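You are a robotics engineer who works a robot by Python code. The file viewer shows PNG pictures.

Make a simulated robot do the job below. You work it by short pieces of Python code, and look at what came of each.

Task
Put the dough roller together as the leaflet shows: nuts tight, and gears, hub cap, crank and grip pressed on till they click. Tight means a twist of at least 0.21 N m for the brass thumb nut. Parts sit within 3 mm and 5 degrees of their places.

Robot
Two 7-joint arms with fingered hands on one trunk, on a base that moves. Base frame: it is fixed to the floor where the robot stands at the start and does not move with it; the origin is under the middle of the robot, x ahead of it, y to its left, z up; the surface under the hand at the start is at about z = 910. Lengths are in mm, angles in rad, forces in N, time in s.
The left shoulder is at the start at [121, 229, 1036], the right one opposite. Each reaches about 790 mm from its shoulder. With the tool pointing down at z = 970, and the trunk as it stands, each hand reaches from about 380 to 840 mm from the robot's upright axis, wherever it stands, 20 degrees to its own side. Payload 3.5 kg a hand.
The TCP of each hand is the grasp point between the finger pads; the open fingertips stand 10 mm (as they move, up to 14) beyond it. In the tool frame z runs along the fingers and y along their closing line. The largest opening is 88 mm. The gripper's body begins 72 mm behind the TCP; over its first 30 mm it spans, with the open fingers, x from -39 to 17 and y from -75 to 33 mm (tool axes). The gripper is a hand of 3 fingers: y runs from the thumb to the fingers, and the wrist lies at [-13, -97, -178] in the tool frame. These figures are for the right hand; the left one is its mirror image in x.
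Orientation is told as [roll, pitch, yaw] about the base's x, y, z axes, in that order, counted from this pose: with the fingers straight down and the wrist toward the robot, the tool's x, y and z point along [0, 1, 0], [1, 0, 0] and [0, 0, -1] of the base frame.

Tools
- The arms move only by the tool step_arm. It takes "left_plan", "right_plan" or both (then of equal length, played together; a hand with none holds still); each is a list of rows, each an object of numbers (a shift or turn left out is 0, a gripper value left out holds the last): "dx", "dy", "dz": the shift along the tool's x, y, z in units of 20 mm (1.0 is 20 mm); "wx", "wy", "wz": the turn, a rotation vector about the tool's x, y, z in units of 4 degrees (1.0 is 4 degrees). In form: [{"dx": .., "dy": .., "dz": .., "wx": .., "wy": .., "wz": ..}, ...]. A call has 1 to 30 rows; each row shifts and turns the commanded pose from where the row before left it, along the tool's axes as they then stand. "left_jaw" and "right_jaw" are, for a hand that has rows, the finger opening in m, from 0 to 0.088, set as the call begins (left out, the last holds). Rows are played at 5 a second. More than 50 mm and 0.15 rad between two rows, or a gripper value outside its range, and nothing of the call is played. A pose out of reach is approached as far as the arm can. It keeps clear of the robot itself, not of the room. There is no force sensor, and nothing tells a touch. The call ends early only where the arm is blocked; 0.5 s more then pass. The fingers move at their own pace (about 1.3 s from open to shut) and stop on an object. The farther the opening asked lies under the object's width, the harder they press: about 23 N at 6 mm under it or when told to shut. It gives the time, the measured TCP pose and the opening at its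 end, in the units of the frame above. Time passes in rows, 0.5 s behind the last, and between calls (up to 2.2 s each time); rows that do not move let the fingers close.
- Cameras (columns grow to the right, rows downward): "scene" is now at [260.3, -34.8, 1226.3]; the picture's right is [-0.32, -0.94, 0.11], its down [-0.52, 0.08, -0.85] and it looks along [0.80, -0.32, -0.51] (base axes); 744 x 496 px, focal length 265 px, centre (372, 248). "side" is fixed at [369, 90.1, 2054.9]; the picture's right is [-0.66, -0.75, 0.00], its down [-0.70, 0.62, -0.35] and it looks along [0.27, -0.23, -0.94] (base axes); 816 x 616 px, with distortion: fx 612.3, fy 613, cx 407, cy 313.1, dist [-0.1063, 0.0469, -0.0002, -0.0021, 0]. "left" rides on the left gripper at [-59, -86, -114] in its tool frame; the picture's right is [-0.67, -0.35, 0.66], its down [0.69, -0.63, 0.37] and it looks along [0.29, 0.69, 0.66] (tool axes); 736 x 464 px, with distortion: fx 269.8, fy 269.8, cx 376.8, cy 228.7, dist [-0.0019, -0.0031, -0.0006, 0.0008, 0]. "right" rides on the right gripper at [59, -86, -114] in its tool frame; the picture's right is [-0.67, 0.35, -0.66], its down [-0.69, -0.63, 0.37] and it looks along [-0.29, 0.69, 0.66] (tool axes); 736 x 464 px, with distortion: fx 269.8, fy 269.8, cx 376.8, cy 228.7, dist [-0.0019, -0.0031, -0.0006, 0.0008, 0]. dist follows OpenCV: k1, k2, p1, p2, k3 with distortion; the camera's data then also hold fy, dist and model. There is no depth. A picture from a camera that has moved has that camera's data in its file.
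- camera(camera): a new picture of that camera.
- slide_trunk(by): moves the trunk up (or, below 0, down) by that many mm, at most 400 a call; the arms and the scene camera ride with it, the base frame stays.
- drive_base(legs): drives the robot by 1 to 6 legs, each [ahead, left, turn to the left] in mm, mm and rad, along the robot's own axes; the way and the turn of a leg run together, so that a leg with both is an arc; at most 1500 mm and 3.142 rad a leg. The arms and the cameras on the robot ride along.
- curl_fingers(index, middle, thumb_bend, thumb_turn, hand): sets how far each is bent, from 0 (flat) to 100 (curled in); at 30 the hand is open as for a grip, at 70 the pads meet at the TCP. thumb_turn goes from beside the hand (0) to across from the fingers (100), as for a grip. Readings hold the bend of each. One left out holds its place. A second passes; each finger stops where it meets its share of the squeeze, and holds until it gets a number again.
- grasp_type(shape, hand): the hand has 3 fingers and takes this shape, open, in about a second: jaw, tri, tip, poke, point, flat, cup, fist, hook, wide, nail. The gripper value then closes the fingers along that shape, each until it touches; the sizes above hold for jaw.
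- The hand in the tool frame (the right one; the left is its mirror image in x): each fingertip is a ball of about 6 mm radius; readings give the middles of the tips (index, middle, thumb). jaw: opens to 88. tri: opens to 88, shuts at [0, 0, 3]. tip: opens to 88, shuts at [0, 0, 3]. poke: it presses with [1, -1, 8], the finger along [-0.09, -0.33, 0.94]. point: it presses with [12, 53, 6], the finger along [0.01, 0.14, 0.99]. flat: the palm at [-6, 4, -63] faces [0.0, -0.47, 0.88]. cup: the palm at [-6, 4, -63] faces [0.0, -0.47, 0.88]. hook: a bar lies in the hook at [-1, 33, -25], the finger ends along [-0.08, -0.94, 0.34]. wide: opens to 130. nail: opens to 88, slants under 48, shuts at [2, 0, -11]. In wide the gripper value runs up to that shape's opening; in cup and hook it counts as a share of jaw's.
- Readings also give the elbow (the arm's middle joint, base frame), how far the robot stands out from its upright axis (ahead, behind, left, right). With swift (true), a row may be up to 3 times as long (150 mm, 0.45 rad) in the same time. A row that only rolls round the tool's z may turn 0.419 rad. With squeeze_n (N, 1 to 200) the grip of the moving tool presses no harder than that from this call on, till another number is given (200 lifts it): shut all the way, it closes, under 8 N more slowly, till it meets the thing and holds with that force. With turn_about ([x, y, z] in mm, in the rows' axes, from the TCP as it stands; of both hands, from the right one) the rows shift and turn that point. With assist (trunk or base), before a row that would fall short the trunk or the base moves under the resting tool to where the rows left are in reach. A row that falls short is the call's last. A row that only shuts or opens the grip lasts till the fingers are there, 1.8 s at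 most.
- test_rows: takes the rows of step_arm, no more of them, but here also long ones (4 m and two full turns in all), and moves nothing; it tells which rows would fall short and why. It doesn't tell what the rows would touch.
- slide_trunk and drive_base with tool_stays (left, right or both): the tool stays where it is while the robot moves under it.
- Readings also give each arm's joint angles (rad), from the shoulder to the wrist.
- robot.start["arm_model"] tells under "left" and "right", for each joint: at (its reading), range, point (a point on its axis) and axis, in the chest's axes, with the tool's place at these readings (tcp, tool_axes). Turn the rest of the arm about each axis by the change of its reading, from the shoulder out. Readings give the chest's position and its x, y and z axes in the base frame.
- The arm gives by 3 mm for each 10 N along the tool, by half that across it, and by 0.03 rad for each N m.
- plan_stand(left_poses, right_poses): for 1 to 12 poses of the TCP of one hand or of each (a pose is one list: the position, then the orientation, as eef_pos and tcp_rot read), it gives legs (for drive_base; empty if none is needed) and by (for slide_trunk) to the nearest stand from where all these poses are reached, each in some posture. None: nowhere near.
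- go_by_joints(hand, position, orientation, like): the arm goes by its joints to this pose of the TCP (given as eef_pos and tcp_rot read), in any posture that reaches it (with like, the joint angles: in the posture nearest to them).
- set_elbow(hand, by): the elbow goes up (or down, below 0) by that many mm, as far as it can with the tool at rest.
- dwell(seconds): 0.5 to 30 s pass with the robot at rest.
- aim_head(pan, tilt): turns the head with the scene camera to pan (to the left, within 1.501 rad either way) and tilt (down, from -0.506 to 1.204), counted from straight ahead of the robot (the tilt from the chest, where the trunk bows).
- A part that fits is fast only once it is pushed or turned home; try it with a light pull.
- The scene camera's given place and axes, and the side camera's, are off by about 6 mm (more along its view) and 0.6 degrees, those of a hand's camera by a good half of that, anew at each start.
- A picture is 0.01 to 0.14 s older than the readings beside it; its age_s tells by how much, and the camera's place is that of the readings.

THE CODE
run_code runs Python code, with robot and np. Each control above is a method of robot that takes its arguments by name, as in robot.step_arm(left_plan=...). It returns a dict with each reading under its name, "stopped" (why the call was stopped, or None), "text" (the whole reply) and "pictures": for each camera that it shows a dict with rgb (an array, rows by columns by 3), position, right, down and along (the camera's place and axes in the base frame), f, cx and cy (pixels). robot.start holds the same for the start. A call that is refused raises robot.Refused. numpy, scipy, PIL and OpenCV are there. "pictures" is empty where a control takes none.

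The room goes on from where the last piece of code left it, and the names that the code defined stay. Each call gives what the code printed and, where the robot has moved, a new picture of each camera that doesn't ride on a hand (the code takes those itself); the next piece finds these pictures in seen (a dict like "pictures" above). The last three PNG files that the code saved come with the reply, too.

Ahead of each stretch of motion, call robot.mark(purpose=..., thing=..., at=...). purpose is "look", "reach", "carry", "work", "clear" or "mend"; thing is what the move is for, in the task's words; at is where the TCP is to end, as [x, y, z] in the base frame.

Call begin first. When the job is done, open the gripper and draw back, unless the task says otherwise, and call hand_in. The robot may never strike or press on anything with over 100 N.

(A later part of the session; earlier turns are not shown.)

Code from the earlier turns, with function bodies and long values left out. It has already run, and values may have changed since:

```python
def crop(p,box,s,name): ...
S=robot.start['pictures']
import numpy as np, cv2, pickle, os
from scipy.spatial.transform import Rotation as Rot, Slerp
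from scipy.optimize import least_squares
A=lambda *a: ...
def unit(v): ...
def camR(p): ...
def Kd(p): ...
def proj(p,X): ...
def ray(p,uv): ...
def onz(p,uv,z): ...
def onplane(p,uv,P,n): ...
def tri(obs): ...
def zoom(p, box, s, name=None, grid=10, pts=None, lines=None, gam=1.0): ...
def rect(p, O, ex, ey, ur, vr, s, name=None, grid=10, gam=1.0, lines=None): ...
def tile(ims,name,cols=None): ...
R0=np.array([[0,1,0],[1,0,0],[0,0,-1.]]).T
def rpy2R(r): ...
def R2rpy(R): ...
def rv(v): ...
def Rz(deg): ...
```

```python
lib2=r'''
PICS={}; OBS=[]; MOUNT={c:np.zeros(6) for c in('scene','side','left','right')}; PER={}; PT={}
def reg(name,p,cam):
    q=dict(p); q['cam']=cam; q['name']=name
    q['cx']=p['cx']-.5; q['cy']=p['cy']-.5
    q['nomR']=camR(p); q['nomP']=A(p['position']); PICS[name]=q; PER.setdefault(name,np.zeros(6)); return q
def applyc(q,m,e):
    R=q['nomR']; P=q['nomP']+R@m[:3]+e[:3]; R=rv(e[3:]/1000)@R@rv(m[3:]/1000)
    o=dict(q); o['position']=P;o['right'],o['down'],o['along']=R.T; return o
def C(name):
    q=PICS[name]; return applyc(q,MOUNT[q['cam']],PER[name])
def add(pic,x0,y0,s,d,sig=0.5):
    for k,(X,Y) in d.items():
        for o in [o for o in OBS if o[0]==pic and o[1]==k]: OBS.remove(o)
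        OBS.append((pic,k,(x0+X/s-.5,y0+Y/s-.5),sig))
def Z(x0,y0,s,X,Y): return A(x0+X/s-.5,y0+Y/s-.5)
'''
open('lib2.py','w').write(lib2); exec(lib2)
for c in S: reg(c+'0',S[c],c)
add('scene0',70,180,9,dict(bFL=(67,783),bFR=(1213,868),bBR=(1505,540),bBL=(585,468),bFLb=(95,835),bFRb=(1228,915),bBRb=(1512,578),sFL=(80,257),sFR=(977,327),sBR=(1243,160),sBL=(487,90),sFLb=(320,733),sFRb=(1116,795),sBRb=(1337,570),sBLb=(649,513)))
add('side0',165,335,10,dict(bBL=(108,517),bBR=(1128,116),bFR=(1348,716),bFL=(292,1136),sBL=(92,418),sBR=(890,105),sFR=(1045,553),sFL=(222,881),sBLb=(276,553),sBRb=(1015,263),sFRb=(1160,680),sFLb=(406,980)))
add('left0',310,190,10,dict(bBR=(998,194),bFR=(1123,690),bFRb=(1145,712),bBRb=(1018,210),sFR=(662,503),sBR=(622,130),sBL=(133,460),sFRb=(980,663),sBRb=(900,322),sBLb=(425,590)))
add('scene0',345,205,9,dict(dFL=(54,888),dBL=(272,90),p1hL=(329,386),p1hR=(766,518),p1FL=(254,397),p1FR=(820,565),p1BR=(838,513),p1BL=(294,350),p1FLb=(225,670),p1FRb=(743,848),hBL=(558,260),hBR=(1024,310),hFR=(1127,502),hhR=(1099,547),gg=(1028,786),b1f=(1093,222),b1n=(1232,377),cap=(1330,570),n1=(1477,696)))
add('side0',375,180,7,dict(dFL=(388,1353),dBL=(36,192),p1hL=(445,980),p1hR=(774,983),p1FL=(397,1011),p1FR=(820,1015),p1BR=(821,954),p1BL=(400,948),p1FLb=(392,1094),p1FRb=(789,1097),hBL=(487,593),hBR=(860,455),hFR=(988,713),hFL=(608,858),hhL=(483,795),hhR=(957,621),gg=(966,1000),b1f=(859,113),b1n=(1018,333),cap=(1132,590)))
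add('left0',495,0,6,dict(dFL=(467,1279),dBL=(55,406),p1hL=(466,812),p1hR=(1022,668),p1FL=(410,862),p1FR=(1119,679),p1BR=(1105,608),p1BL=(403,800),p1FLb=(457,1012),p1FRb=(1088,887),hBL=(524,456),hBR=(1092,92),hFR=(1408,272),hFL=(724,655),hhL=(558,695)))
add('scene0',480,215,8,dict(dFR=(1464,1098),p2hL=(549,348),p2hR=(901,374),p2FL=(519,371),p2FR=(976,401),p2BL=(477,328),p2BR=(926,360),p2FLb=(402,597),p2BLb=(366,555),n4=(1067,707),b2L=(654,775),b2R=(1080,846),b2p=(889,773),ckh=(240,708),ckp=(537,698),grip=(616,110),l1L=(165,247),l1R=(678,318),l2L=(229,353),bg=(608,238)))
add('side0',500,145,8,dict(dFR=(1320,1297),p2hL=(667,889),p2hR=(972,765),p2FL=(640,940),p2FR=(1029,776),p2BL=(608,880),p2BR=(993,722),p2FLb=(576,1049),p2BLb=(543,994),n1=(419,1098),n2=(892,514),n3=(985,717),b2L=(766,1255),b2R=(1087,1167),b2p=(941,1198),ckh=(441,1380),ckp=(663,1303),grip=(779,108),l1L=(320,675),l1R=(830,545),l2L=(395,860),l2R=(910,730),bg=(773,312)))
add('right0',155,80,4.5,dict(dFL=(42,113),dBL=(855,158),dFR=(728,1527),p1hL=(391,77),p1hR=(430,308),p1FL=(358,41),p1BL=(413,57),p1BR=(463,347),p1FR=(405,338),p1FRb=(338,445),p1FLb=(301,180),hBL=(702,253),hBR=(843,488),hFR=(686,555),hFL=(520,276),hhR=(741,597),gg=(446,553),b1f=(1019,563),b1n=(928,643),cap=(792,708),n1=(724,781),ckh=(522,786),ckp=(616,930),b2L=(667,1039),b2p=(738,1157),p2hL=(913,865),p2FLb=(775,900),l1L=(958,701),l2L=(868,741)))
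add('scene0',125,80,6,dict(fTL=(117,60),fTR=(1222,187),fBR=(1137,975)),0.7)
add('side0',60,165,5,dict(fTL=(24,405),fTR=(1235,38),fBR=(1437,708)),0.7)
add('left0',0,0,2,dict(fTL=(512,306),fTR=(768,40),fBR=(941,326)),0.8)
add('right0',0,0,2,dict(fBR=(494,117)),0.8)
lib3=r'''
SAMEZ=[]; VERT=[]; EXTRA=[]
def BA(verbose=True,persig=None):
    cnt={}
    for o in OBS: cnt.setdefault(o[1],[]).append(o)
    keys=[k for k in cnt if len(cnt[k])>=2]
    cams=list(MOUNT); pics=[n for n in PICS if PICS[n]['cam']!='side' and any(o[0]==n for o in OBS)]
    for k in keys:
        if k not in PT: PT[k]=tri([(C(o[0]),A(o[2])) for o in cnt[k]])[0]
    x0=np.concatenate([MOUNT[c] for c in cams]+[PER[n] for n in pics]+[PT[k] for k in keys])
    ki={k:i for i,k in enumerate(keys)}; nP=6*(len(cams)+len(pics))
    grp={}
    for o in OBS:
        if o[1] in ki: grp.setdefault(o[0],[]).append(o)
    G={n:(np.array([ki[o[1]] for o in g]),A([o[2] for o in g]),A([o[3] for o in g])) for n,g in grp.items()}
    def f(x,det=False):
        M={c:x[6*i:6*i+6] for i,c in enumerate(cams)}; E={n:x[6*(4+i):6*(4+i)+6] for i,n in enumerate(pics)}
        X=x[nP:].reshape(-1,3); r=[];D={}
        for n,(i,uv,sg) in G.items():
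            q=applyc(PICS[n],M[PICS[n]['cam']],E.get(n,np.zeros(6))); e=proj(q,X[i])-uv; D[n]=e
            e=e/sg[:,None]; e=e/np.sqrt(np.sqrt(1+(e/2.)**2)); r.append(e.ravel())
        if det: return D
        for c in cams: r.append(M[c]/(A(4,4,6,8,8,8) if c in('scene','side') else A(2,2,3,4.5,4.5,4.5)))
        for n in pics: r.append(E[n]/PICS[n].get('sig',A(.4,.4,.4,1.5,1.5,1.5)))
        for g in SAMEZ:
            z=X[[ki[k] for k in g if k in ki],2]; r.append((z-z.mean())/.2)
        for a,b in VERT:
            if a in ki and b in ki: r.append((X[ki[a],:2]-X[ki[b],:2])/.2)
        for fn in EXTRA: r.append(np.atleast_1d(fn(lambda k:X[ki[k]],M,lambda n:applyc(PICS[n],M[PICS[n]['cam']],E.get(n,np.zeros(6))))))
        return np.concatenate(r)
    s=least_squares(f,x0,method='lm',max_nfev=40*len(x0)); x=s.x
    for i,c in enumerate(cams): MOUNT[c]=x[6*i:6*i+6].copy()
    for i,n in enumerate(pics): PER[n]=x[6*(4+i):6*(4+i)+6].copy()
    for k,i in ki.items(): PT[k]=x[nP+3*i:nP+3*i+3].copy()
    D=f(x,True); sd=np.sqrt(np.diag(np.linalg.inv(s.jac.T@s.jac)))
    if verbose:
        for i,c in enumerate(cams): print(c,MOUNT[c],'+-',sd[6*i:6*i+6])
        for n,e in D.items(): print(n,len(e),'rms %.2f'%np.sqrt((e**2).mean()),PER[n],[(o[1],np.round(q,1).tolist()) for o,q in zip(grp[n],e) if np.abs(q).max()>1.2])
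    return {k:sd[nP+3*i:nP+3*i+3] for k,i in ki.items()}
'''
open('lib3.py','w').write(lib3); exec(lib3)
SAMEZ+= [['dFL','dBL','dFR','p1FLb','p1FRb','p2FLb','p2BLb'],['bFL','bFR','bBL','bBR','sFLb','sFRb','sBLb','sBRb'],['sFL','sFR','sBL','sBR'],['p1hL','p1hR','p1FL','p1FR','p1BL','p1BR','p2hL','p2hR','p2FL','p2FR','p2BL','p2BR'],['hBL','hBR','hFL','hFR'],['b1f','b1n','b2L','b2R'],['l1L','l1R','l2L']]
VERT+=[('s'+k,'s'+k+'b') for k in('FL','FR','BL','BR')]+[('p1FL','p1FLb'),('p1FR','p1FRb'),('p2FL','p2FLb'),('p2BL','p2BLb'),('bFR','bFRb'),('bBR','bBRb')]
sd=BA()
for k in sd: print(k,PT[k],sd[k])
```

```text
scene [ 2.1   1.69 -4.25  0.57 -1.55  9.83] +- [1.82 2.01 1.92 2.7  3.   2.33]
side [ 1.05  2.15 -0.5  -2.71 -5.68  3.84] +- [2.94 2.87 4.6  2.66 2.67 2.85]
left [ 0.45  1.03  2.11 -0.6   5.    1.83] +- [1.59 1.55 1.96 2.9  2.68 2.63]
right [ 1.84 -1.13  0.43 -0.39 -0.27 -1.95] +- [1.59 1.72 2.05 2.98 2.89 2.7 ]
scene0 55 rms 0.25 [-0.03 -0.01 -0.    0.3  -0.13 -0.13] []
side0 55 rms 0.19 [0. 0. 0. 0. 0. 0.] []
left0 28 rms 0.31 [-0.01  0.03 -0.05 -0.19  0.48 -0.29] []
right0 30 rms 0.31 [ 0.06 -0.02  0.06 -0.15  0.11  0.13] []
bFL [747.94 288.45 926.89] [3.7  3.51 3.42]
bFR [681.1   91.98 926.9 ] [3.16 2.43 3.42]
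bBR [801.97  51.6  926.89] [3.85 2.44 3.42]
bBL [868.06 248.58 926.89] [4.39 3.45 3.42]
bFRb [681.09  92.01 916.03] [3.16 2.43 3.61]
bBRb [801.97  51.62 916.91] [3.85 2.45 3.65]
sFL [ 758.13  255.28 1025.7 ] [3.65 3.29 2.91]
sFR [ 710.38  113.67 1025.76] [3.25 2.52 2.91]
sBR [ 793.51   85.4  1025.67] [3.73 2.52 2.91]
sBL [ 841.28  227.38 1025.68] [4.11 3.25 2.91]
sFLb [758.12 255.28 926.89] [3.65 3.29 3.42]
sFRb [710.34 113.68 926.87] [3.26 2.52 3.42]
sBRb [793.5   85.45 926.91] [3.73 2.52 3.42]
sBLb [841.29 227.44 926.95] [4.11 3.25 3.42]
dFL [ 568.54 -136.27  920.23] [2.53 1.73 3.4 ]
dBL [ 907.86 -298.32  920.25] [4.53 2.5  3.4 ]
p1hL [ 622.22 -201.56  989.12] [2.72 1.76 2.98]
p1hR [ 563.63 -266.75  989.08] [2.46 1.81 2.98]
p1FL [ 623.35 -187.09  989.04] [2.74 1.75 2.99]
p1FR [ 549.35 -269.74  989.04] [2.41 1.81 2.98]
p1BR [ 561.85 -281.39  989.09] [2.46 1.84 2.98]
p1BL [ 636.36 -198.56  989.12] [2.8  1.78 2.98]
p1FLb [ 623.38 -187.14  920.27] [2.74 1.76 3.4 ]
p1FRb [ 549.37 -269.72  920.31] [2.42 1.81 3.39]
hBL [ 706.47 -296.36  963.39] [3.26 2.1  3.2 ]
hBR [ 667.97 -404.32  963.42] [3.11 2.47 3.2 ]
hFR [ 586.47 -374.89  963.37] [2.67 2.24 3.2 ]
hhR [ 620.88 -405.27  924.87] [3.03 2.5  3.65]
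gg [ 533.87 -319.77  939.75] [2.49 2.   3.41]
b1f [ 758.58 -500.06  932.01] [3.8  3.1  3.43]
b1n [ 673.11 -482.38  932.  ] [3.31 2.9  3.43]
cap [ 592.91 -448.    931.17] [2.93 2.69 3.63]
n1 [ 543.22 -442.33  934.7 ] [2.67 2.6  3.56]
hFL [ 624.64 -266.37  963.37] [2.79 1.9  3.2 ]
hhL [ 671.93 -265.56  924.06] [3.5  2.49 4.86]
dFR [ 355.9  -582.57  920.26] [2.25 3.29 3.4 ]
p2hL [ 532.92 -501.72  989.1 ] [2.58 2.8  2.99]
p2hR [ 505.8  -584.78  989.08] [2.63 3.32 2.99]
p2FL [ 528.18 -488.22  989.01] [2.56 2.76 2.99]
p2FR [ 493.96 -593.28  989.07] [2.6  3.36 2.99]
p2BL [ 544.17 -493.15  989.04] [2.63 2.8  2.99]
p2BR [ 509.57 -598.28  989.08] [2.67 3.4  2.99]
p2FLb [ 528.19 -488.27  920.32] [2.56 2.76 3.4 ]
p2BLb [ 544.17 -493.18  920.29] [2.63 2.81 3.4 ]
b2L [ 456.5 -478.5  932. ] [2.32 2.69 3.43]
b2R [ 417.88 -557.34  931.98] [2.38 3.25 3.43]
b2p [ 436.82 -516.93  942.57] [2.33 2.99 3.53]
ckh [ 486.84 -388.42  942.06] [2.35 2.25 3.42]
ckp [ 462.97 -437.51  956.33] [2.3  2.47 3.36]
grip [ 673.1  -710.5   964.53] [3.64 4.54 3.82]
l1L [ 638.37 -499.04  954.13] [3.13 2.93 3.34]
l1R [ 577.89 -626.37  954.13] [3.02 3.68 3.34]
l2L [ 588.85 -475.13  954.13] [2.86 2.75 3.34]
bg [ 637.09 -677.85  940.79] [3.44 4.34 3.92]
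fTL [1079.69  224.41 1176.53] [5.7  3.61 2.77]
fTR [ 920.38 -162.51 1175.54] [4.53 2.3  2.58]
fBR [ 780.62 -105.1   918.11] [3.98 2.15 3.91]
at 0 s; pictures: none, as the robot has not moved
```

```python
sd0=C('side0'); sc0=C('scene0')
for z in (930,935,940):
    T=[onz(sd0,Z(500,145,8,*q),z) for q in [(213,238),(560,155),(718,535),(362,617)]]
    print(z,np.round(T,1).tolist(),[round(np.linalg.norm(T[i]-T[(i+1)%4]),1) for i in range(4)])
print(tri([(sd0,Z(500,145,8,228,248)),(sc0,Z(480,215,8,112,106))]))
print(tri([(sd0,Z(500,145,8,550,168)),(sc0,Z(480,215,8,395,146))]))
for a,b in [((488,428),(884,508)),((780,311),(1160,526)),((652,942),(516,777)),((953,824),(850,798))]:
    print(tri([(sd0,Z(165,335,10,*a)),(sc0,Z(70,180,9,*b))]))
zoom(sd0,(0,0,816,616),2,'a.png',grid=50,gam=0.7)
zoom(sc0,(0,0,744,496),2,'b.png',grid=50,gam=0.7)
```

```text
930 [[756.3, -585.9, 930.0], [712.4, -677.7, 930.0], [603.5, -622.1, 930.0], [648.9, -532.2, 930.0]] [np.float64(101.7), np.float64(122.3), np.float64(100.7), np.float64(120.1)]
935 [[754.6, -582.9, 935.0], [710.9, -674.3, 935.0], [602.4, -618.9, 935.0], [647.6, -529.4, 935.0]] [np.float64(101.3), np.float64(121.8), np.float64(100.3), np.float64(119.6)]
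940 [[752.8, -579.9, 940.0], [709.3, -670.9, 940.0], [601.4, -615.7, 940.0], [646.4, -526.6, 940.0]] [np.float64(100.8), np.float64(121.3), np.float64(99.8), np.float64(119.0)]
(array([ 749.15, -583.1 ,  936.28]), [array([ 0.1, -0. ]), array([-0.1, -0. ])])
(array([ 709.47, -669.18,  935.27]), [array([0.2, 0. ]), array([-0.2, -0. ])])
(array([833.27, 181.83, 929.1 ]), [array([ 0.1, -0.2]), array([-0.1,  0.1])])
(array([815.01, 124.75, 929.24]), [array([ 0.3, -0.5]), array([-0.5,  0.2])])
(array([732.58, 215.66, 928.85]), [array([ 0.1, -0.2]), array([-0.1,  0.1])])
(array([713.88, 158.57, 928.8 ]), [array([ 0.3, -0.7]), array([-0.5,  0.3])])
at 0 s; pictures: a.png, b.png
```

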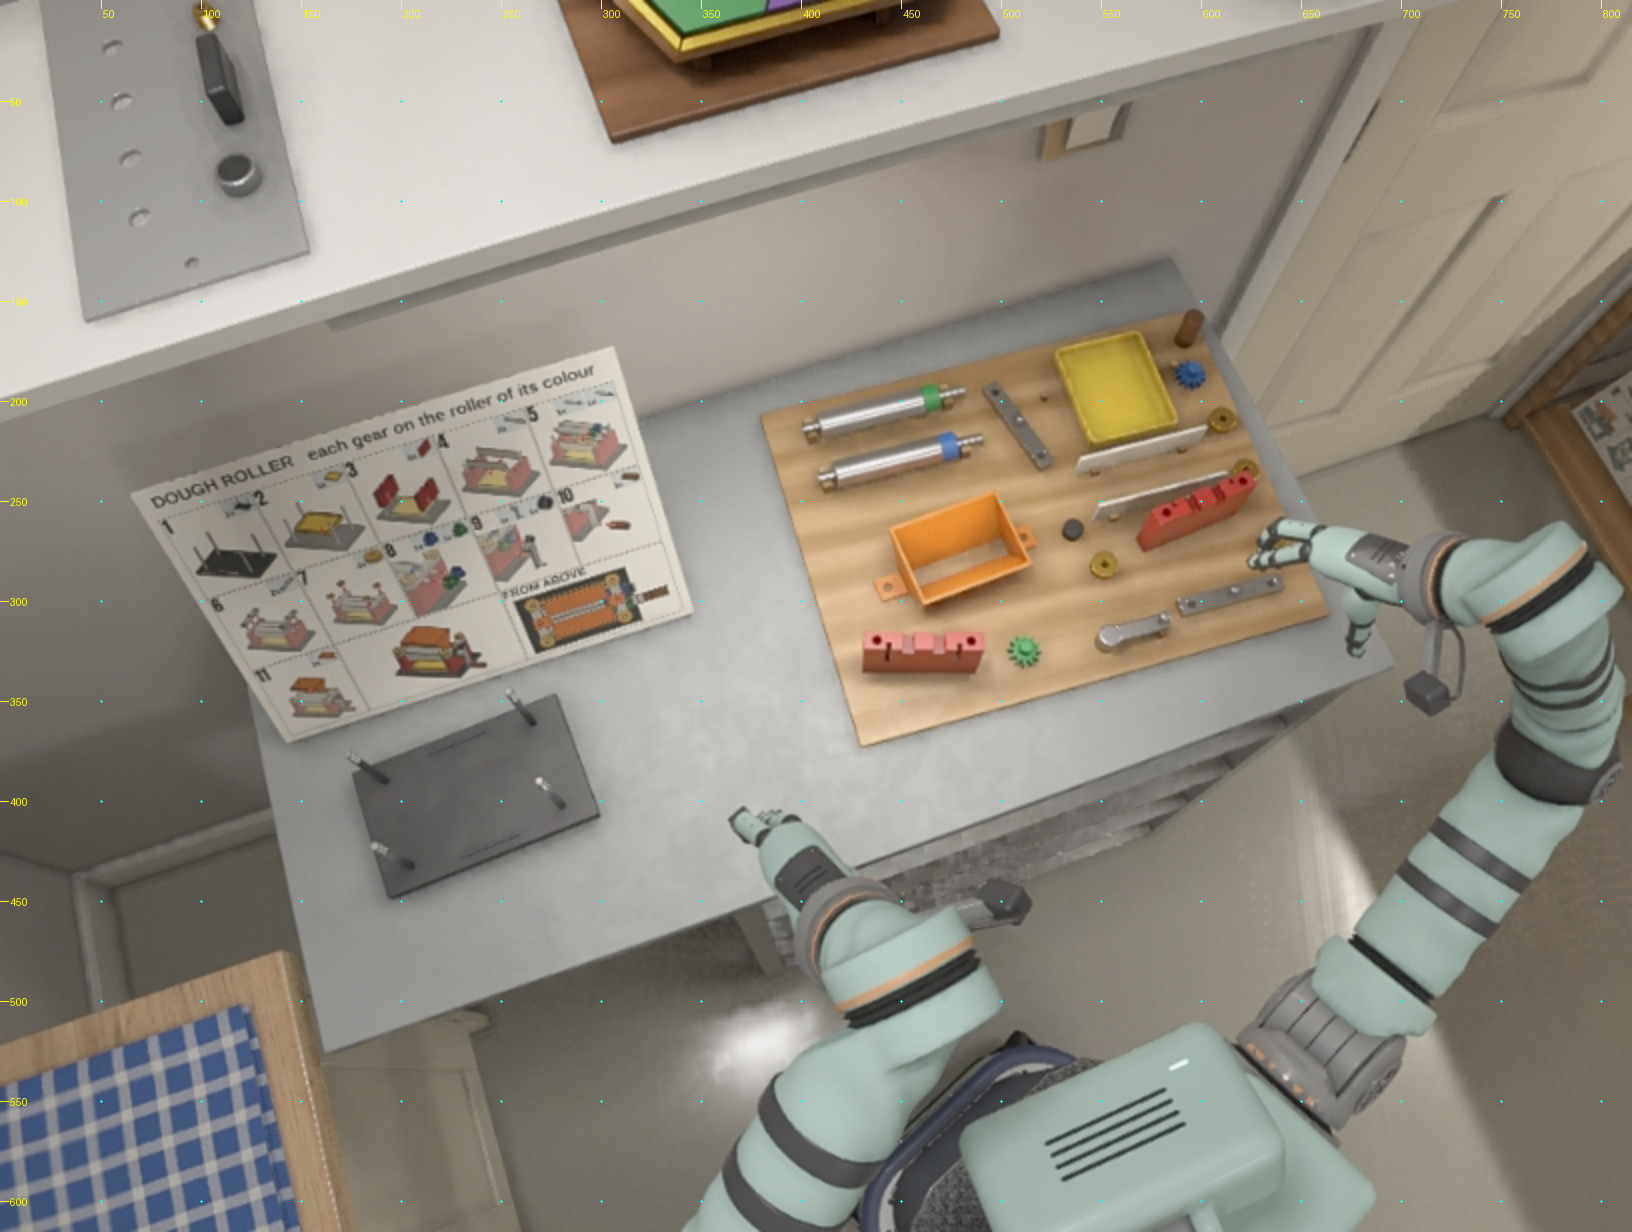

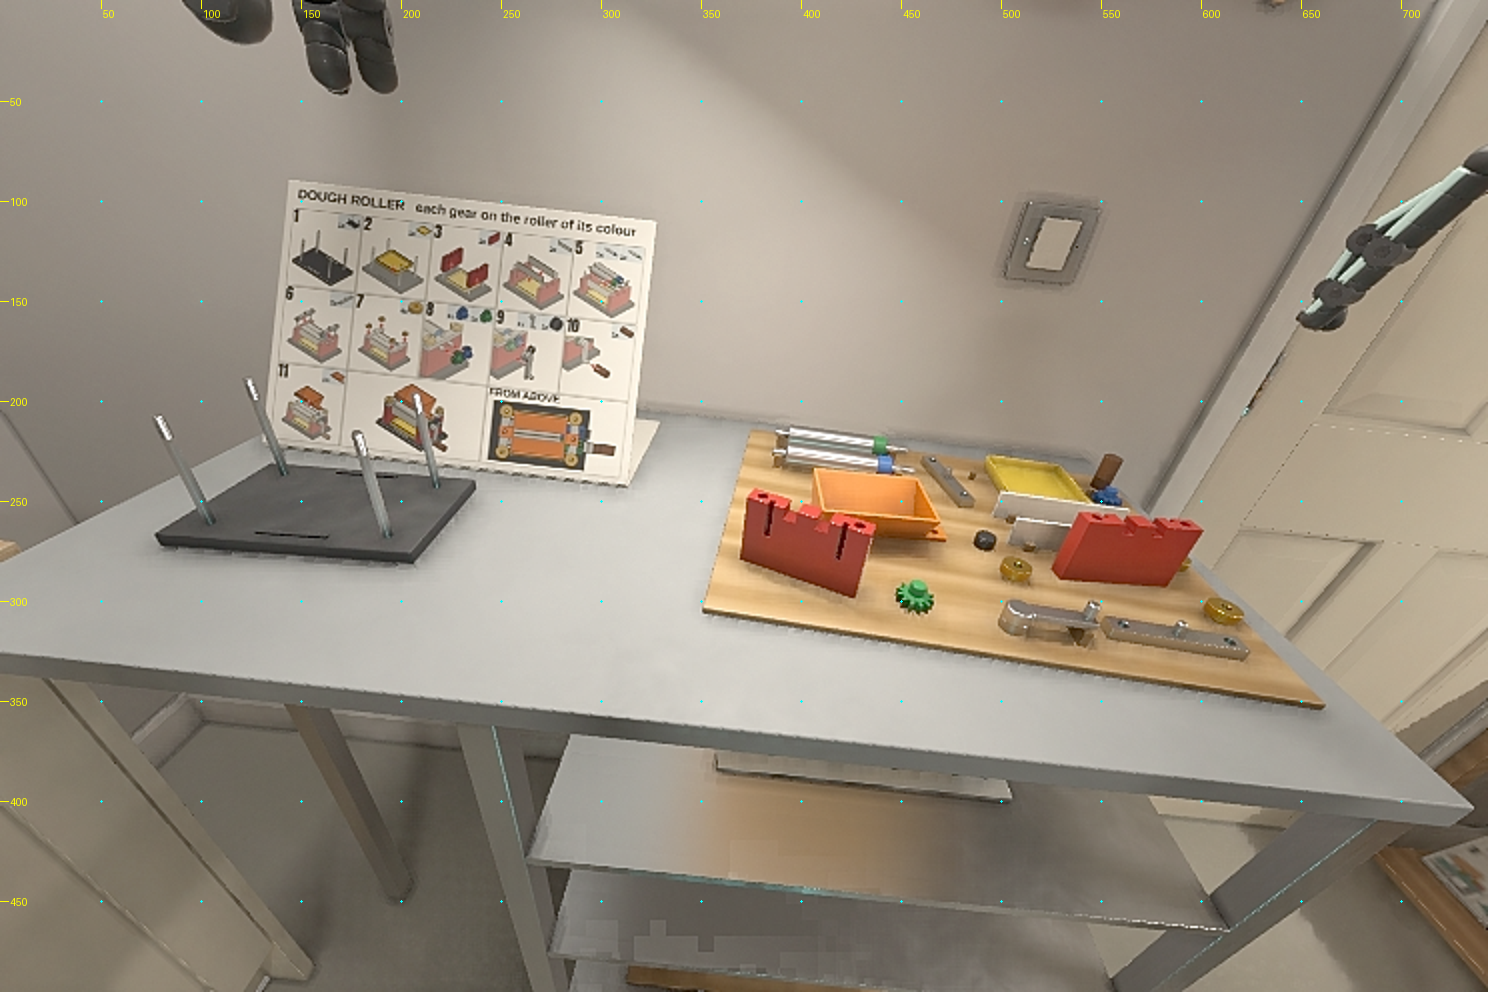

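```python
lib4=r'''
AM=robot.start['arm_model']
def fk(h,q,full=False):
    m=AM[h]; R=np.eye(3); t=np.zeros(3); pts=[];axs=[]
    for i in range(7):
        a=unit(m['axis'][i]); p=A(m['point'][i]); pts.append(R@p+t); axs.append(R@a)
        Ri=rv(a*(q[i]-m['at'][i])); t=R@(p-Ri@p)+t; R=R@Ri
    u,s,vt=np.linalg.svd(A(m['tool_axes']).T)
    P=R@A(m['tcp'])+t; Rt=R@u@vt
    return (P,Rt,np.array(pts),np.array(axs)) if full else (P,Rt)
def chest(r):
    u,s,vt=np.linalg.svd(A(r['chest axes']).T); return A(r['chest position']),u@vt
def ik(h,P,R,q0,ch,it=60):
    cp,cR=ch; P=cR.T@(A(P)-cp); R=cR.T@R; q=A(q0).copy(); rg=A(AM[h]['range']); lo=rg[:,0]+.03; hi=rg[:,1]-.03
    for _ in range(it):
        p,r,pts,ax=fk(h,q,True); e=np.r_[(P-p)/200,Rot.from_matrix(R@r.T).as_rotvec()]
        if np.abs(e).max()<1e-4: break
        J=np.vstack([np.cross(ax,p-pts).T/200,ax.T]); W=np.ones(7)
        for _2 in range(3):
            Jw=J*W; dq=W*(Jw.T@np.linalg.solve(Jw@Jw.T+1e-3*np.eye(6),e))
            bad=((q<=lo)&(dq<0))|((q>=hi)&(dq>0))
            if not bad.any(): break
            W[bad]=0
        dq*=min(1,.4/max(np.abs(dq).max(),1e-9)); q=np.clip(q+dq,lo,hi)
    p,r,pts,ax=fk(h,q,True)
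    return q,np.linalg.norm(P-p),np.linalg.norm(Rot.from_matrix(R@r.T).as_rotvec()),pts@cR.T+cp
TH=np.radians(-21.4); Nn=A(np.cos(TH),np.sin(TH),0); Tt=A(-np.sin(TH),np.cos(TH),0); UP=A(0,0,1)
def nt(X): X=A(X); return np.stack([X@Nn,X@Tt,X[...,2]],-1)
def fromnt(n,t,z=0): return Nn*n+Tt*t+UP*z
def down(yaw): return Rz(yaw)@R0
'''
open('lib4.py','w').write(lib4); exec(lib4)
st=robot.start; ch=chest(st)
for h in('left','right'):
    P,R,pts,ax=fk(h,st[h+'_joint angles'],True); print(h,ch[1]@P+ch[0],(pts@ch[1].T+ch[0]).round().tolist())
    print(' in tool',((pts-P)@R).round().tolist(),(ax@R)[-1])
    print(' seg',np.linalg.norm(np.diff(pts,axis=0),axis=1))
for nm,px in dict(tFL=(164,526),tFR=(696,331),tBR=(585,129),cab=(145,477),cab2=(172,612)).items(): print(nm,nt(onz(sd0,px,916)))
for px in [(5,207),(400,98),(680,15)]:
    print([nt(onplane(sd0,px,fromnt(n,0),Nn)).round().tolist() for n in(700,750,800,850,1010)])
print('cleat',nt(onplane(sd0,(165,163),fromnt(1000,0),Nn)))
for z in (0,100,200,300): print(z,[nt(onz(sd0,px,z)).round().tolist() for px in[(432,600),(470,540),(510,520)]],onz(sd0,(470,540),z))
for k in ['fTL','fTR','fBR','sFL','sFR','sBL','sBR','grip','bg','p1hL','p2hR','b2R','dFR','dBL']: print(k,nt(PT[k]))
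```

```text
left [ 463.24   19.44 1251.16] [[104.0, 174.0, 1002.0], [121.0, 229.0, 1036.0], [168.0, 250.0, 1110.0], [282.0, 269.0, 1289.0], [318.0, 203.0, 1348.0], [366.0, 33.0, 1429.0], [399.0, 32.0, 1385.0]]
 in tool [[155.0, -360.0, 248.0], [211.0, -343.0, 214.0], [231.0, -295.0, 140.0], [250.0, -181.0, -39.0], [183.0, -145.0, -98.0], [13.0, -97.0, -178.0], [13.0, -64.0, -134.0]] [-0.  -0.6 -0.8]
 seg [ 67.42  90.33 212.74  95.93 194.37  55.  ]
right [ 374.59 -412.6  1199.38] [[104.0, -172.0, 1002.0], [102.0, -240.0, 1003.0], [113.0, -324.0, 1035.0], [152.0, -509.0, 1132.0], [195.0, -500.0, 1218.0], [277.0, -425.0, 1377.0], [310.0, -425.0, 1333.0]]
 in tool [[241.0, -271.0, 196.0], [173.0, -273.0, 195.0], [89.0, -262.0, 164.0], [-96.0, -223.0, 67.0], [-87.0, -180.0, -19.0], [-13.0, -97.0, -178.0], [-13.0, -64.0, -134.0]] [0.  0.6 0.8]
 seg [ 67.33  90.38 212.7   95.91 194.41  55.  ]
tFL [475.27 629.9  916.  ]
tFR [ 475.46 -452.16  916.  ]
tBR [ 991.71 -454.04  916.  ]
cab [572.04 644.35 916.  ]
cab2 [329.93 649.73 916.  ]
[[700.0, 473.0, 1582.0], [750.0, 506.0, 1522.0], [800.0, 539.0, 1462.0], [850.0, 571.0, 1401.0], [1010.0, 675.0, 1208.0]]
[[700.0, 87.0, 1563.0], [750.0, 70.0, 1500.0], [800.0, 53.0, 1437.0], [850.0, 37.0, 1375.0], [1010.0, -17.0, 1174.0]]
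[[700.0, -235.0, 1572.0], [750.0, -292.0, 1510.0], [800.0, -350.0, 1449.0], [850.0, -408.0, 1387.0], [1010.0, -593.0, 1190.0]]
cleat [1000.    404.16 1202.63]
0 [[113.0, 218.0, 0.0], [239.0, 42.0, 0.0], [252.0, -102.0, 0.0]] [238.05 -48.33   0.  ]
100 [[122.0, 218.0, 100.0], [243.0, 50.0, 100.0], [254.0, -86.0, 100.0]] [244.31 -41.56 100.  ]
200 [[132.0, 218.0, 200.0], [246.0, 59.0, 200.0], [257.0, -71.0, 200.0]] [250.57 -34.79 200.  ]
300 [[141.0, 218.0, 300.0], [249.0, 68.0, 300.0], [260.0, -55.0, 300.0]] [256.83 -28.02 300.  ]
fTL [ 923.37  602.9  1176.53]
fTR [ 916.22  184.52 1175.54]
fBR [765.15 186.98 918.11]
sFL [ 612.72  514.3  1025.7 ]
sFR [ 619.93  365.03 1025.76]
sBL [ 700.31  518.67 1025.68]
sBR [ 707.65  369.05 1025.67]
grip [ 885.94 -415.91  964.53]
bg [ 840.5  -398.66  940.79]
p1hL [652.87  39.37 989.12]
p2hR [ 684.3  -359.9   989.08]
b2R [ 592.43 -366.44  931.98]
dFR [ 543.93 -412.54  920.26]
dBL [954.12  53.51 920.25]
at 0 s; pictures: none, as the robot has not moved
```

```python
print(nt(tri([(C('left0'),A(166,10)),(sd0,A(165,163))])[0]),tri([(C('left0'),A(166,10)),(sd0,A(165,163))])[1])
lib5=r'''
CH0=chest(robot.start); B0=robot.start['robot x, y, heading']
def chest_at(n,t,hd,dz=0):
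    Rr=Rz(hd-21.4)@rv([0,0,-B0[2]]); return fromnt(n,t,dz)+Rr@(CH0[0]-A(B0[0],B0[1],0)),Rr@CH0[1]
def dn(psi): return down(psi-21.4)
def iks(h,P,R,ch,N=25,seed=0):
    rs=np.random.RandomState(seed); rg=A(AM[h]['range']); out=[]
    for i in range(N):
        q0=A(AM[h]['at']) if i==0 else rs.uniform(rg[:,0],rg[:,1])
        q,e,a,pts=ik(h,P,R,q0,ch)
        if e<1 and a<.01: out.append((q,pts))
    return out
'''
open('lib5.py','w').write(lib5); exec(lib5)
for stand in [(130,300,0),(130,250,15),(150,200,20)]:
  for dz in (0,120):
    ch=chest_at(*stand,dz); s=''
    for h,n,t,z,psi in [('right',660,441,935,3),('right',657,516,1095,93),('right',657,516,985,93),('right',657,516,1095,3),('right',705,518,1020,0),('right',705,518,1020,120),('right',705,518,1020,-40),('left',657,366,1095,-87),('left',657,516,1095,-87),('left',660,441,1020,3)]:
        q,e,a,pts=ik(h,fromnt(n,t,z),dn(psi),AM[h]['at'],ch,150)
        s+='%s%d/%d:%s el%d | '%(h[0],t,psi,'ok' if e<1 else 'X%d'%e,pts[3][2])
    print(stand,dz,s)
zoom(C('left0'),(100,280,420,464),4,'a.png',gam=0.6)
```

```text
[ 825.85  365.63 1410.31] [array([ 3.3, -5.7]), array([-4.4,  5.1])]
(130, 300, 0) 0 r441/3:X306 el1189 | r516/93:X264 el1173 | r516/93:X351 el1169 | r516/3:X376 el1183 | r518/0:X406 el1161 | r518/120:X386 el1167 | r518/-40:X341 el1158 | l366/-87:ok el1110 | l516/-87:X21 el1028 | l441/3:ok el1173 | 
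(130, 300, 0) 120 r441/3:X303 el1274 | r516/93:X340 el1238 | r516/93:X342 el1276 | r516/3:X383 el1276 | r518/0:X419 el1297 | r518/120:X253 el1276 | r518/-40:X384 el1247 | l366/-87:ok el1165 | l516/-87:ok el1178 | l441/3:ok el1245 | 
(130, 250, 15) 0 r441/3:X228 el1186 | r516/93:X233 el1181 | r516/93:X275 el1117 | r516/3:X324 el1179 | r518/0:X339 el1156 | r518/120:X235 el1114 | r518/-40:X248 el1151 | l366/-87:ok el1115 | l516/-87:X6 el1084 | l441/3:ok el1158 | 
(130, 250, 15) 120 r441/3:X272 el1271 | r516/93:X280 el1236 | r516/93:X168 el1220 | r516/3:X320 el1271 | r518/0:X331 el1289 | r518/120:X246 el1231 | r518/-40:X282 el1239 | l366/-87:ok el1160 | l516/-87:ok el1163 | l441/3:ok el1224 | 
(150, 200, 20) 0 r441/3:X239 el1187 | r516/93:X246 el1182 | r516/93:X286 el1165 | r516/3:X336 el1180 | r518/0:X347 el1157 | r518/120:X219 el1112 | r518/-40:X249 el1151 | l366/-87:ok el1115 | l516/-87:X13 el1068 | l441/3:ok el1148 | 
(150, 200, 20) 120 r441/3:X282 el1271 | r516/93:X286 el1236 | r516/93:X171 el1220 | r516/3:X333 el1272 | r518/0:X335 el1289 | r518/120:X195 el1269 | r518/-40:X281 el1238 | l366/-87:ok el1159 | l516/-87:ok el1165 | l441/3:ok el1214 |
at 0 s; pictures: a.png
```

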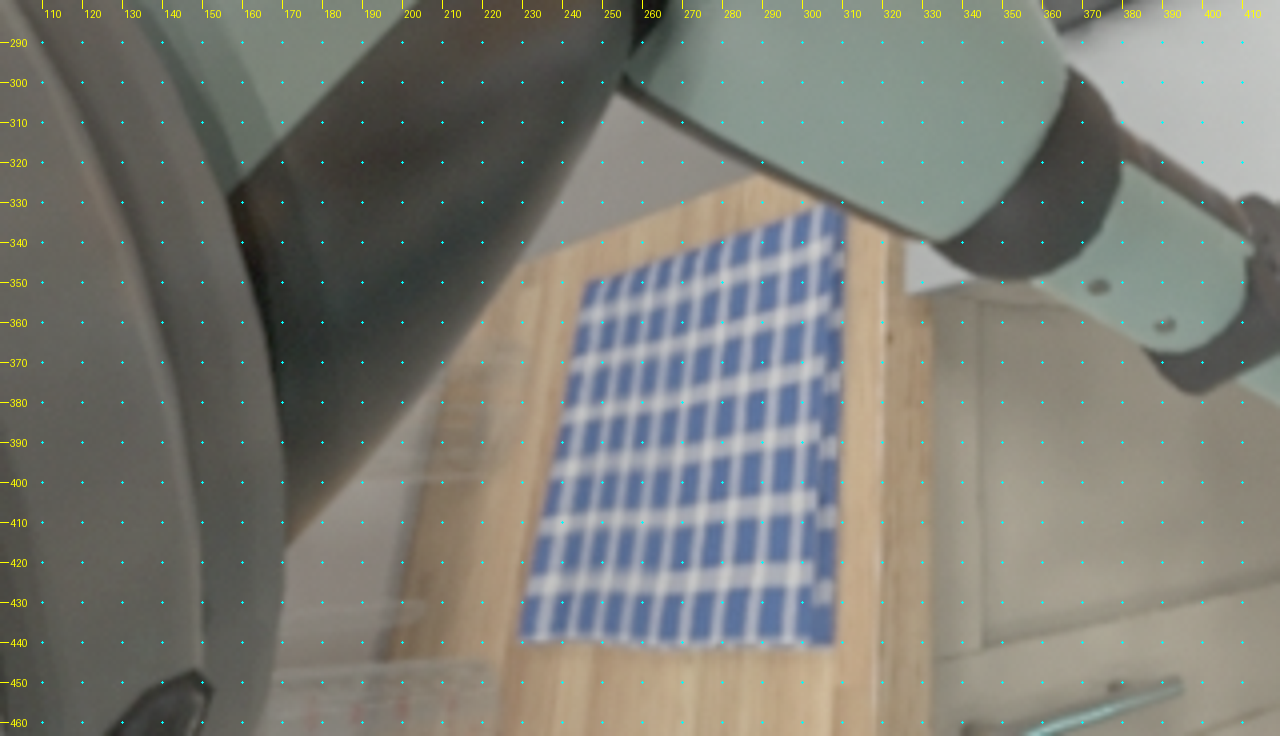

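```python
ch=chest_at(130,280,10,0)
for h,n,t,z,psi in [('right',660,441,935,3),('right',657,516,1095,93),('left',660,441,1020,3),('left',657,366,1095,-87)]:
    so=iks(h,fromnt(n,t,z),dn(psi),ch,40); print(h,t,z,psi,len(so))
    for q,pts in sorted(so,key=lambda s:(s[0][4]>0,s[1][3][2]))[::2]: print('   ',q,nt(pts[3]).round())
def pose6(P,R): return [float(v) for v in P]+[float(v) for v in R2rpy(R)]
for poses in [[(660,441,935,3)],[(657,516,1095,93),(657,516,985,93)],[(705,518,1020,0),(705,518,1020,90)],[(830,-300,930,86),(830,-300,1030,86)]]:
    print(poses,robot.plan_stand(right_poses=[pose6(fromnt(*p[:3]),dn(p[3])) for p in poses])['text'])
```

```text
right 441 935 3 8
    [ 2.01  0.49 -1.17  1.62 -2.83  2.18 -2.31] [ 587.  140. 1071.]
    [ 2.09  0.52 -1.28  1.62 -2.67  2.05 -2.19] [ 582.  137. 1096.]
    [ 2.1   0.53 -1.3   1.62 -2.64  2.03 -2.18] [ 581.  137. 1100.]
    [ 1.74  0.3  -0.8   1.61  2.64  2.74 -2.97] [581. 167. 983.]
right 516 1095 93 15
    [ 2.66 -0.29  2.11  0.75 -0.34 -2.18 -0.37] [ 434.  315. 1156.]
    [ 2.49  0.4  -1.61  0.75 -1.04  1.48  2.14] [ 523.  191. 1191.]
    [ 2.71  0.31 -2.28  0.75 -2.61 -1.4  -0.44] [ 482.  212. 1225.]
    [ 2.35 -0.31  1.21  0.75  1.8   2.53  1.23] [ 468.  314. 1103.]
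    [ 2.43 -0.33  1.43  0.75  1.65  2.46  1.21] [ 458.  318. 1115.]
    [ 2.51 -0.33  1.67  0.75  1.51  2.37  1.21] [ 448.  319. 1128.]
    [ 2.36  0.38 -1.25  0.75  2.64 -1.62  0.02] [ 539.  191. 1164.]
    [ 2.77  0.24 -2.54  0.74  0.01  1.44  1.78] [ 466.  227. 1229.]
left 441 1020 3 10
    [ 1.85  0.84 -0.78  1.85 -2.81  2.31 -2.85] [ 474.  686. 1063.]
    [ 1.88  0.87 -0.83  1.85 -2.74  2.24 -2.79] [ 470.  690. 1073.]
    [ 2.94  0.88 -2.29  1.85 -1.48  0.94 -2.22] [ 351.  622. 1286.]
    [ 1.7   0.64 -0.51  1.84  2.83  2.82  2.88] [ 494.  653. 1008.]
    [ 2.28  1.04 -1.39  1.86  1.98 -1.68  1.75] [ 425.  699. 1168.]
left 366 1095 -87 15
    [ 2.81 -0.2   2.34  1.19 -0.35 -2.63 -0.67] [ 405.  367. 1196.]
    [ 2.52  0.82 -1.72  1.2  -0.87  1.52  1.83] [ 434.  625. 1214.]
    [ 2.71  0.75 -2.11  1.19 -2.81 -1.45 -0.66] [ 411.  597. 1250.]
    [ 1.89  0.3  -0.12  1.17  2.63 -2.83  0.79] [ 516.  550. 1042.]
    [ 1.89  0.32 -0.14  1.17  2.6  -2.78  0.74] [ 516.  553. 1044.]
    [ 1.98  0.57 -0.58  1.18  2.56 -2.18  0.28] [ 502.  608. 1085.]
    [ 2.76 -0.24  2.21  1.19  0.54  2.83  0.13] [ 412.  362. 1181.]
    [ 2.76 -0.24  2.22  1.19  0.54  2.83  0.13] [ 412.  362. 1181.]
[(660, 441, 935, 3)] legs: [[225.0, 150.0, 0.0]]
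by: 0.0
[(657, 516, 1095, 93), (657, 516, 985, 93)] legs: [[300.0, 300.0, 0.0]]
by: 0.0
[(705, 518, 1020, 0), (705, 518, 1020, 90)] legs: [[300.0, 300.0, 0.0]]
by: 0.0
[(830, -300, 930, 86), (830, -300, 1030, 86)] legs: [[75.0, -225.0, 0.0], [0.0, 0.0, 0.524]]
by: 100.0
at 0 s; pictures: scene, side
```

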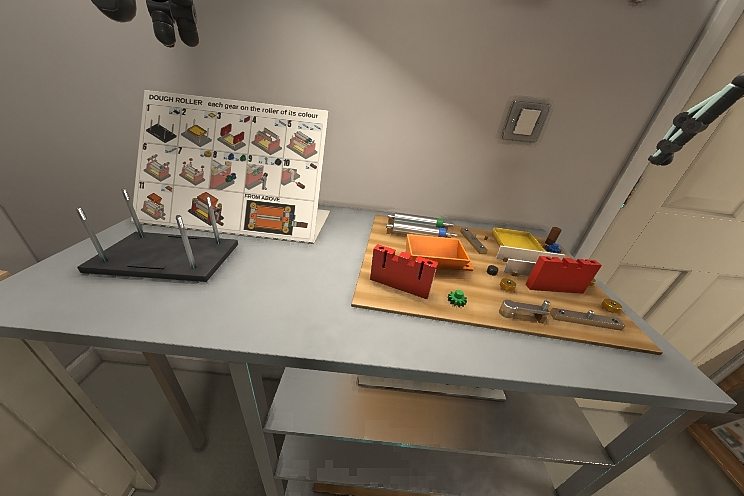

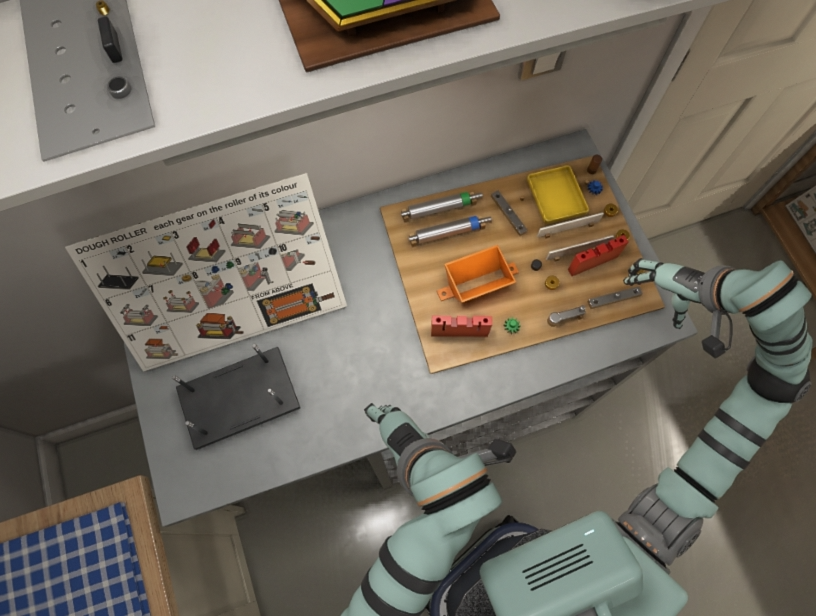

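```python
lib6=r'''
import math
_M={h:(np.array([unit(a) for a in AM[h]['axis']]),A(AM[h]['point']),A(AM[h]['at']),A(AM[h]['tcp']),(lambda u,s,vt:u@vt)(*np.linalg.svd(A(AM[h]['tool_axes']).T))) for h in AM}
_K={h:[np.array([[0,-a[2],a[1]],[a[2],0,-a[0]],[-a[1],a[0],0]]) for a in _M[h][0]] for h in AM}
_K2={h:[k@k for k in _K[h]] for h in AM}; I3=np.eye(3)
def fk(h,q,full=False):
    ax,pt,at,tcp,ta=_M[h]; R=I3; t=np.zeros(3); pts=np.empty((7,3)); axs=np.empty((7,3))
    for i in range(7):
        pts[i]=R@pt[i]+t; axs[i]=R@ax[i]; d=q[i]-at[i]
        R=R@(I3+math.sin(d)*_K[h][i]+(1-math.cos(d))*_K2[h][i]); t=pts[i]-R@pt[i]
    return (R@tcp+t,R@ta,pts,axs) if full else (R@tcp+t,R@ta)
def rlog(R):
    v=A(R[2,1]-R[1,2],R[0,2]-R[2,0],R[1,0]-R[0,1])/2; s=np.linalg.norm(v); c=(np.trace(R)-1)/2
    if s<1e-6: return v if c>0 else Rot.from_matrix(R).as_rotvec()
    return v/s*math.atan2(s,c)
RG=A(AM['right']['range']); QB=A(2.3,0.7,-1.4,1.4,2.0,-1.6,1.0)
def margin(q): return np.minimum(q-RG[:,0],RG[:,1]-q).min()
def ikn(h,P,R,q0,ch,it=50,ns=1.0):
    cp,cR=ch; P=cR.T@(A(P)-cp); R=cR.T@R; q=A(q0).copy(); lo=RG[:,0]+.02; hi=RG[:,1]-.02
    for k in range(it):
        p,r,pts,ax=fk(h,q,True); e=np.r_[(P-p)/200,rlog(R@r.T)]
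        J=np.vstack([np.cross(ax,p-pts).T/200,ax.T]); W=np.ones(7)
        g=ns*(0.15*(np.exp(-(q-RG[:,0])/.25)-np.exp(-(RG[:,1]-q)/.25))+0.1*A(0,0,-1.5-q[2],0,0,0,0))*(k<it-6)
        for _2 in range(3):
            Jw=J*W; Ji=Jw.T@np.linalg.inv(Jw@Jw.T+1e-3*np.eye(6)); dq=W*(Ji@e+g*W-Ji@(Jw@g))
            bad=((q<=lo)&(dq<0))|((q>=hi)&(dq>0))
            if not bad.any(): break
            W[bad]=0
        m=np.abs(dq).max()
        if m<1e-4: break
        q=np.clip(q+dq*min(1,.4/m),lo,hi)
    p,r,pts,ax=fk(h,q,True)
    return q,np.linalg.norm(P-p)+200*np.linalg.norm(rlog(R@r.T)),pts@cR.T+cp
def show(h,P,R,ch,q0=QB):
    q,e,pts=ikn(h,P,R,q0,ch); return ('ok m%.2f'%margin(q) if e<1 else 'X%d'%e)+' q=%s el=%s'%(np.round(q,1),nt(pts[3]).round())
'''
open('lib6.py','w').write(lib6); exec(lib6)
for dz in (0,120,240):
    ch=chest_at(140,280,10,dz); print('dz',dz)
    for h,n,t,z,psi in [('right',660,441,935,3),('right',657,516,1095,93),('right',657,516,985,93),('right',657,366,985,93),('left',657,366,1095,-87),('left',657,516,985,-87)]:
        print('  ',h,t,z,psi,show(h,fromnt(n,t,z),dn(psi),ch))
    for h,n,t in [('right',700,518),('right',620,365),('left',700,518),('left',620,365)]:
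        res={}
        for sg in(1,-1):
            q=QB
            for a in range(0,260,15):
                psi=(45 if h=='right' else -45)+sg*a
                q,e,pts=ikn(h,fromnt(n,t,1015),dn(psi),q,ch,25)
                if e>1: break
                res[psi]=pts[3][2]
        print('  yaw range',h,n,t,min(res,default=None),max(res,default=None),'min elbow',min(res.values(),default=0))
```

```text
dz 0
   right 441 935 3 ok m0.70 q=[ 2.3  0.6 -1.5  1.7  1.9 -1.8  2.3] el=[ 576.  138. 1145.]
   right 516 1095 93 ok m0.32 q=[ 2.3  0.4 -1.1  0.8  2.5 -1.6  0.1] el=[ 555.  186. 1157.]
   right 516 985 93 ok m0.49 q=[ 2.2  0.5 -1.3  1.2  2.4 -1.3  0.1] el=[ 584.  152. 1113.]
   right 366 985 93 ok m0.41 q=[ 2.1  1.  -1.3  1.7  2.4 -1.3  0. ] el=[ 580.    2. 1121.]
   left 366 1095 -87 ok m0.12 q=[ 2.2  0.8 -1.   1.3  2.7 -1.8 -0. ] el=[ 483.  642. 1140.]
   left 516 985 -87 ok m0.09 q=[ 1.9  1.2 -1.1  1.5  2.8 -1.7 -0.4] el=[ 424.  753. 1090.]
  yaw range right 700 518 -30 105 min elbow 1107.234749086759
  yaw range right 620 365 -45 135 min elbow 1068.228405123581
  yaw range left 700 518 -90 90 min elbow 1087.0322298505016
  yaw range left 620 365 -105 60 min elbow 1100.548140256417
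dz 120
   right 441 935 3 ok m0.60 q=[ 2.   0.5 -1.5  1.7  1.6 -1.8  2.4] el=[ 597.  146. 1178.]
   right 516 1095 93 ok m0.51 q=[ 2.1  0.5 -1.3  1.2  2.4 -1.3  0. ] el=[ 586.  150. 1228.]
   right 516 985 93 ok m0.72 q=[ 2.   0.5 -1.4  1.3  2.1 -1.1  0. ] el=[ 599.  143. 1171.]
   right 366 985 93 ok m0.69 q=[ 1.9  1.  -1.4  1.8  2.2 -1.  -0.1] el=[ 593.   -5. 1184.]
   left 366 1095 -87 ok m0.30 q=[ 2.   0.9 -1.2  1.5  2.6 -1.4 -0.2] el=[ 480.  678. 1220.]
   left 516 985 -87 ok m0.28 q=[ 1.7  1.2 -1.3  1.6  2.6 -1.3 -0.6] el=[ 421.  765. 1169.]
  yaw range right 700 518 -30 120 min elbow 1161.9288162530383
  yaw range right 620 365 -60 150 min elbow 1152.5897458016493
  yaw range left 700 518 -120 90 min elbow 1109.9981170587541
  yaw range left 620 365 -135 75 min elbow 1147.9280941663976
dz 240
   right 441 935 3 ok m0.62 q=[ 1.7  0.4 -1.5  1.6  1.3 -1.8  2.4] el=[ 591.  147. 1188.]
   right 516 1095 93 ok m0.74 q=[ 2.   0.5 -1.4  1.3  2.1 -1.  -0. ] el=[ 599.  143. 1286.]
   right 516 985 93 ok m0.78 q=[ 1.8  0.4 -1.4  1.2  1.9 -0.9 -0.1] el=[ 596.  149. 1217.]
   right 366 985 93 ok m0.80 q=[ 1.6  0.9 -1.4  1.7  1.9 -0.8 -0.1] el=[ 597.    2. 1231.]
   left 366 1095 -87 ok m0.52 q=[ 1.8  0.9 -1.3  1.6  2.3 -1.1 -0.3] el=[ 485.  688. 1286.]
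   left 516 985 -87 ok m0.45 q=[ 1.5  1.1 -1.3  1.6  2.4 -1.1 -0.8] el=[ 427.  760. 1231.]
  yaw range right 700 518 -30 120 min elbow 1220.282479519054
  yaw range right 620 365 -60 180 min elbow 1212.7791996281442
  yaw range left 700 518 -150 105 min elbow 1197.5240575113944
  yaw range left 620 365 -165 75 min elbow 1210.7478947219618
at 0 s; pictures: none, as the robot has not moved
```

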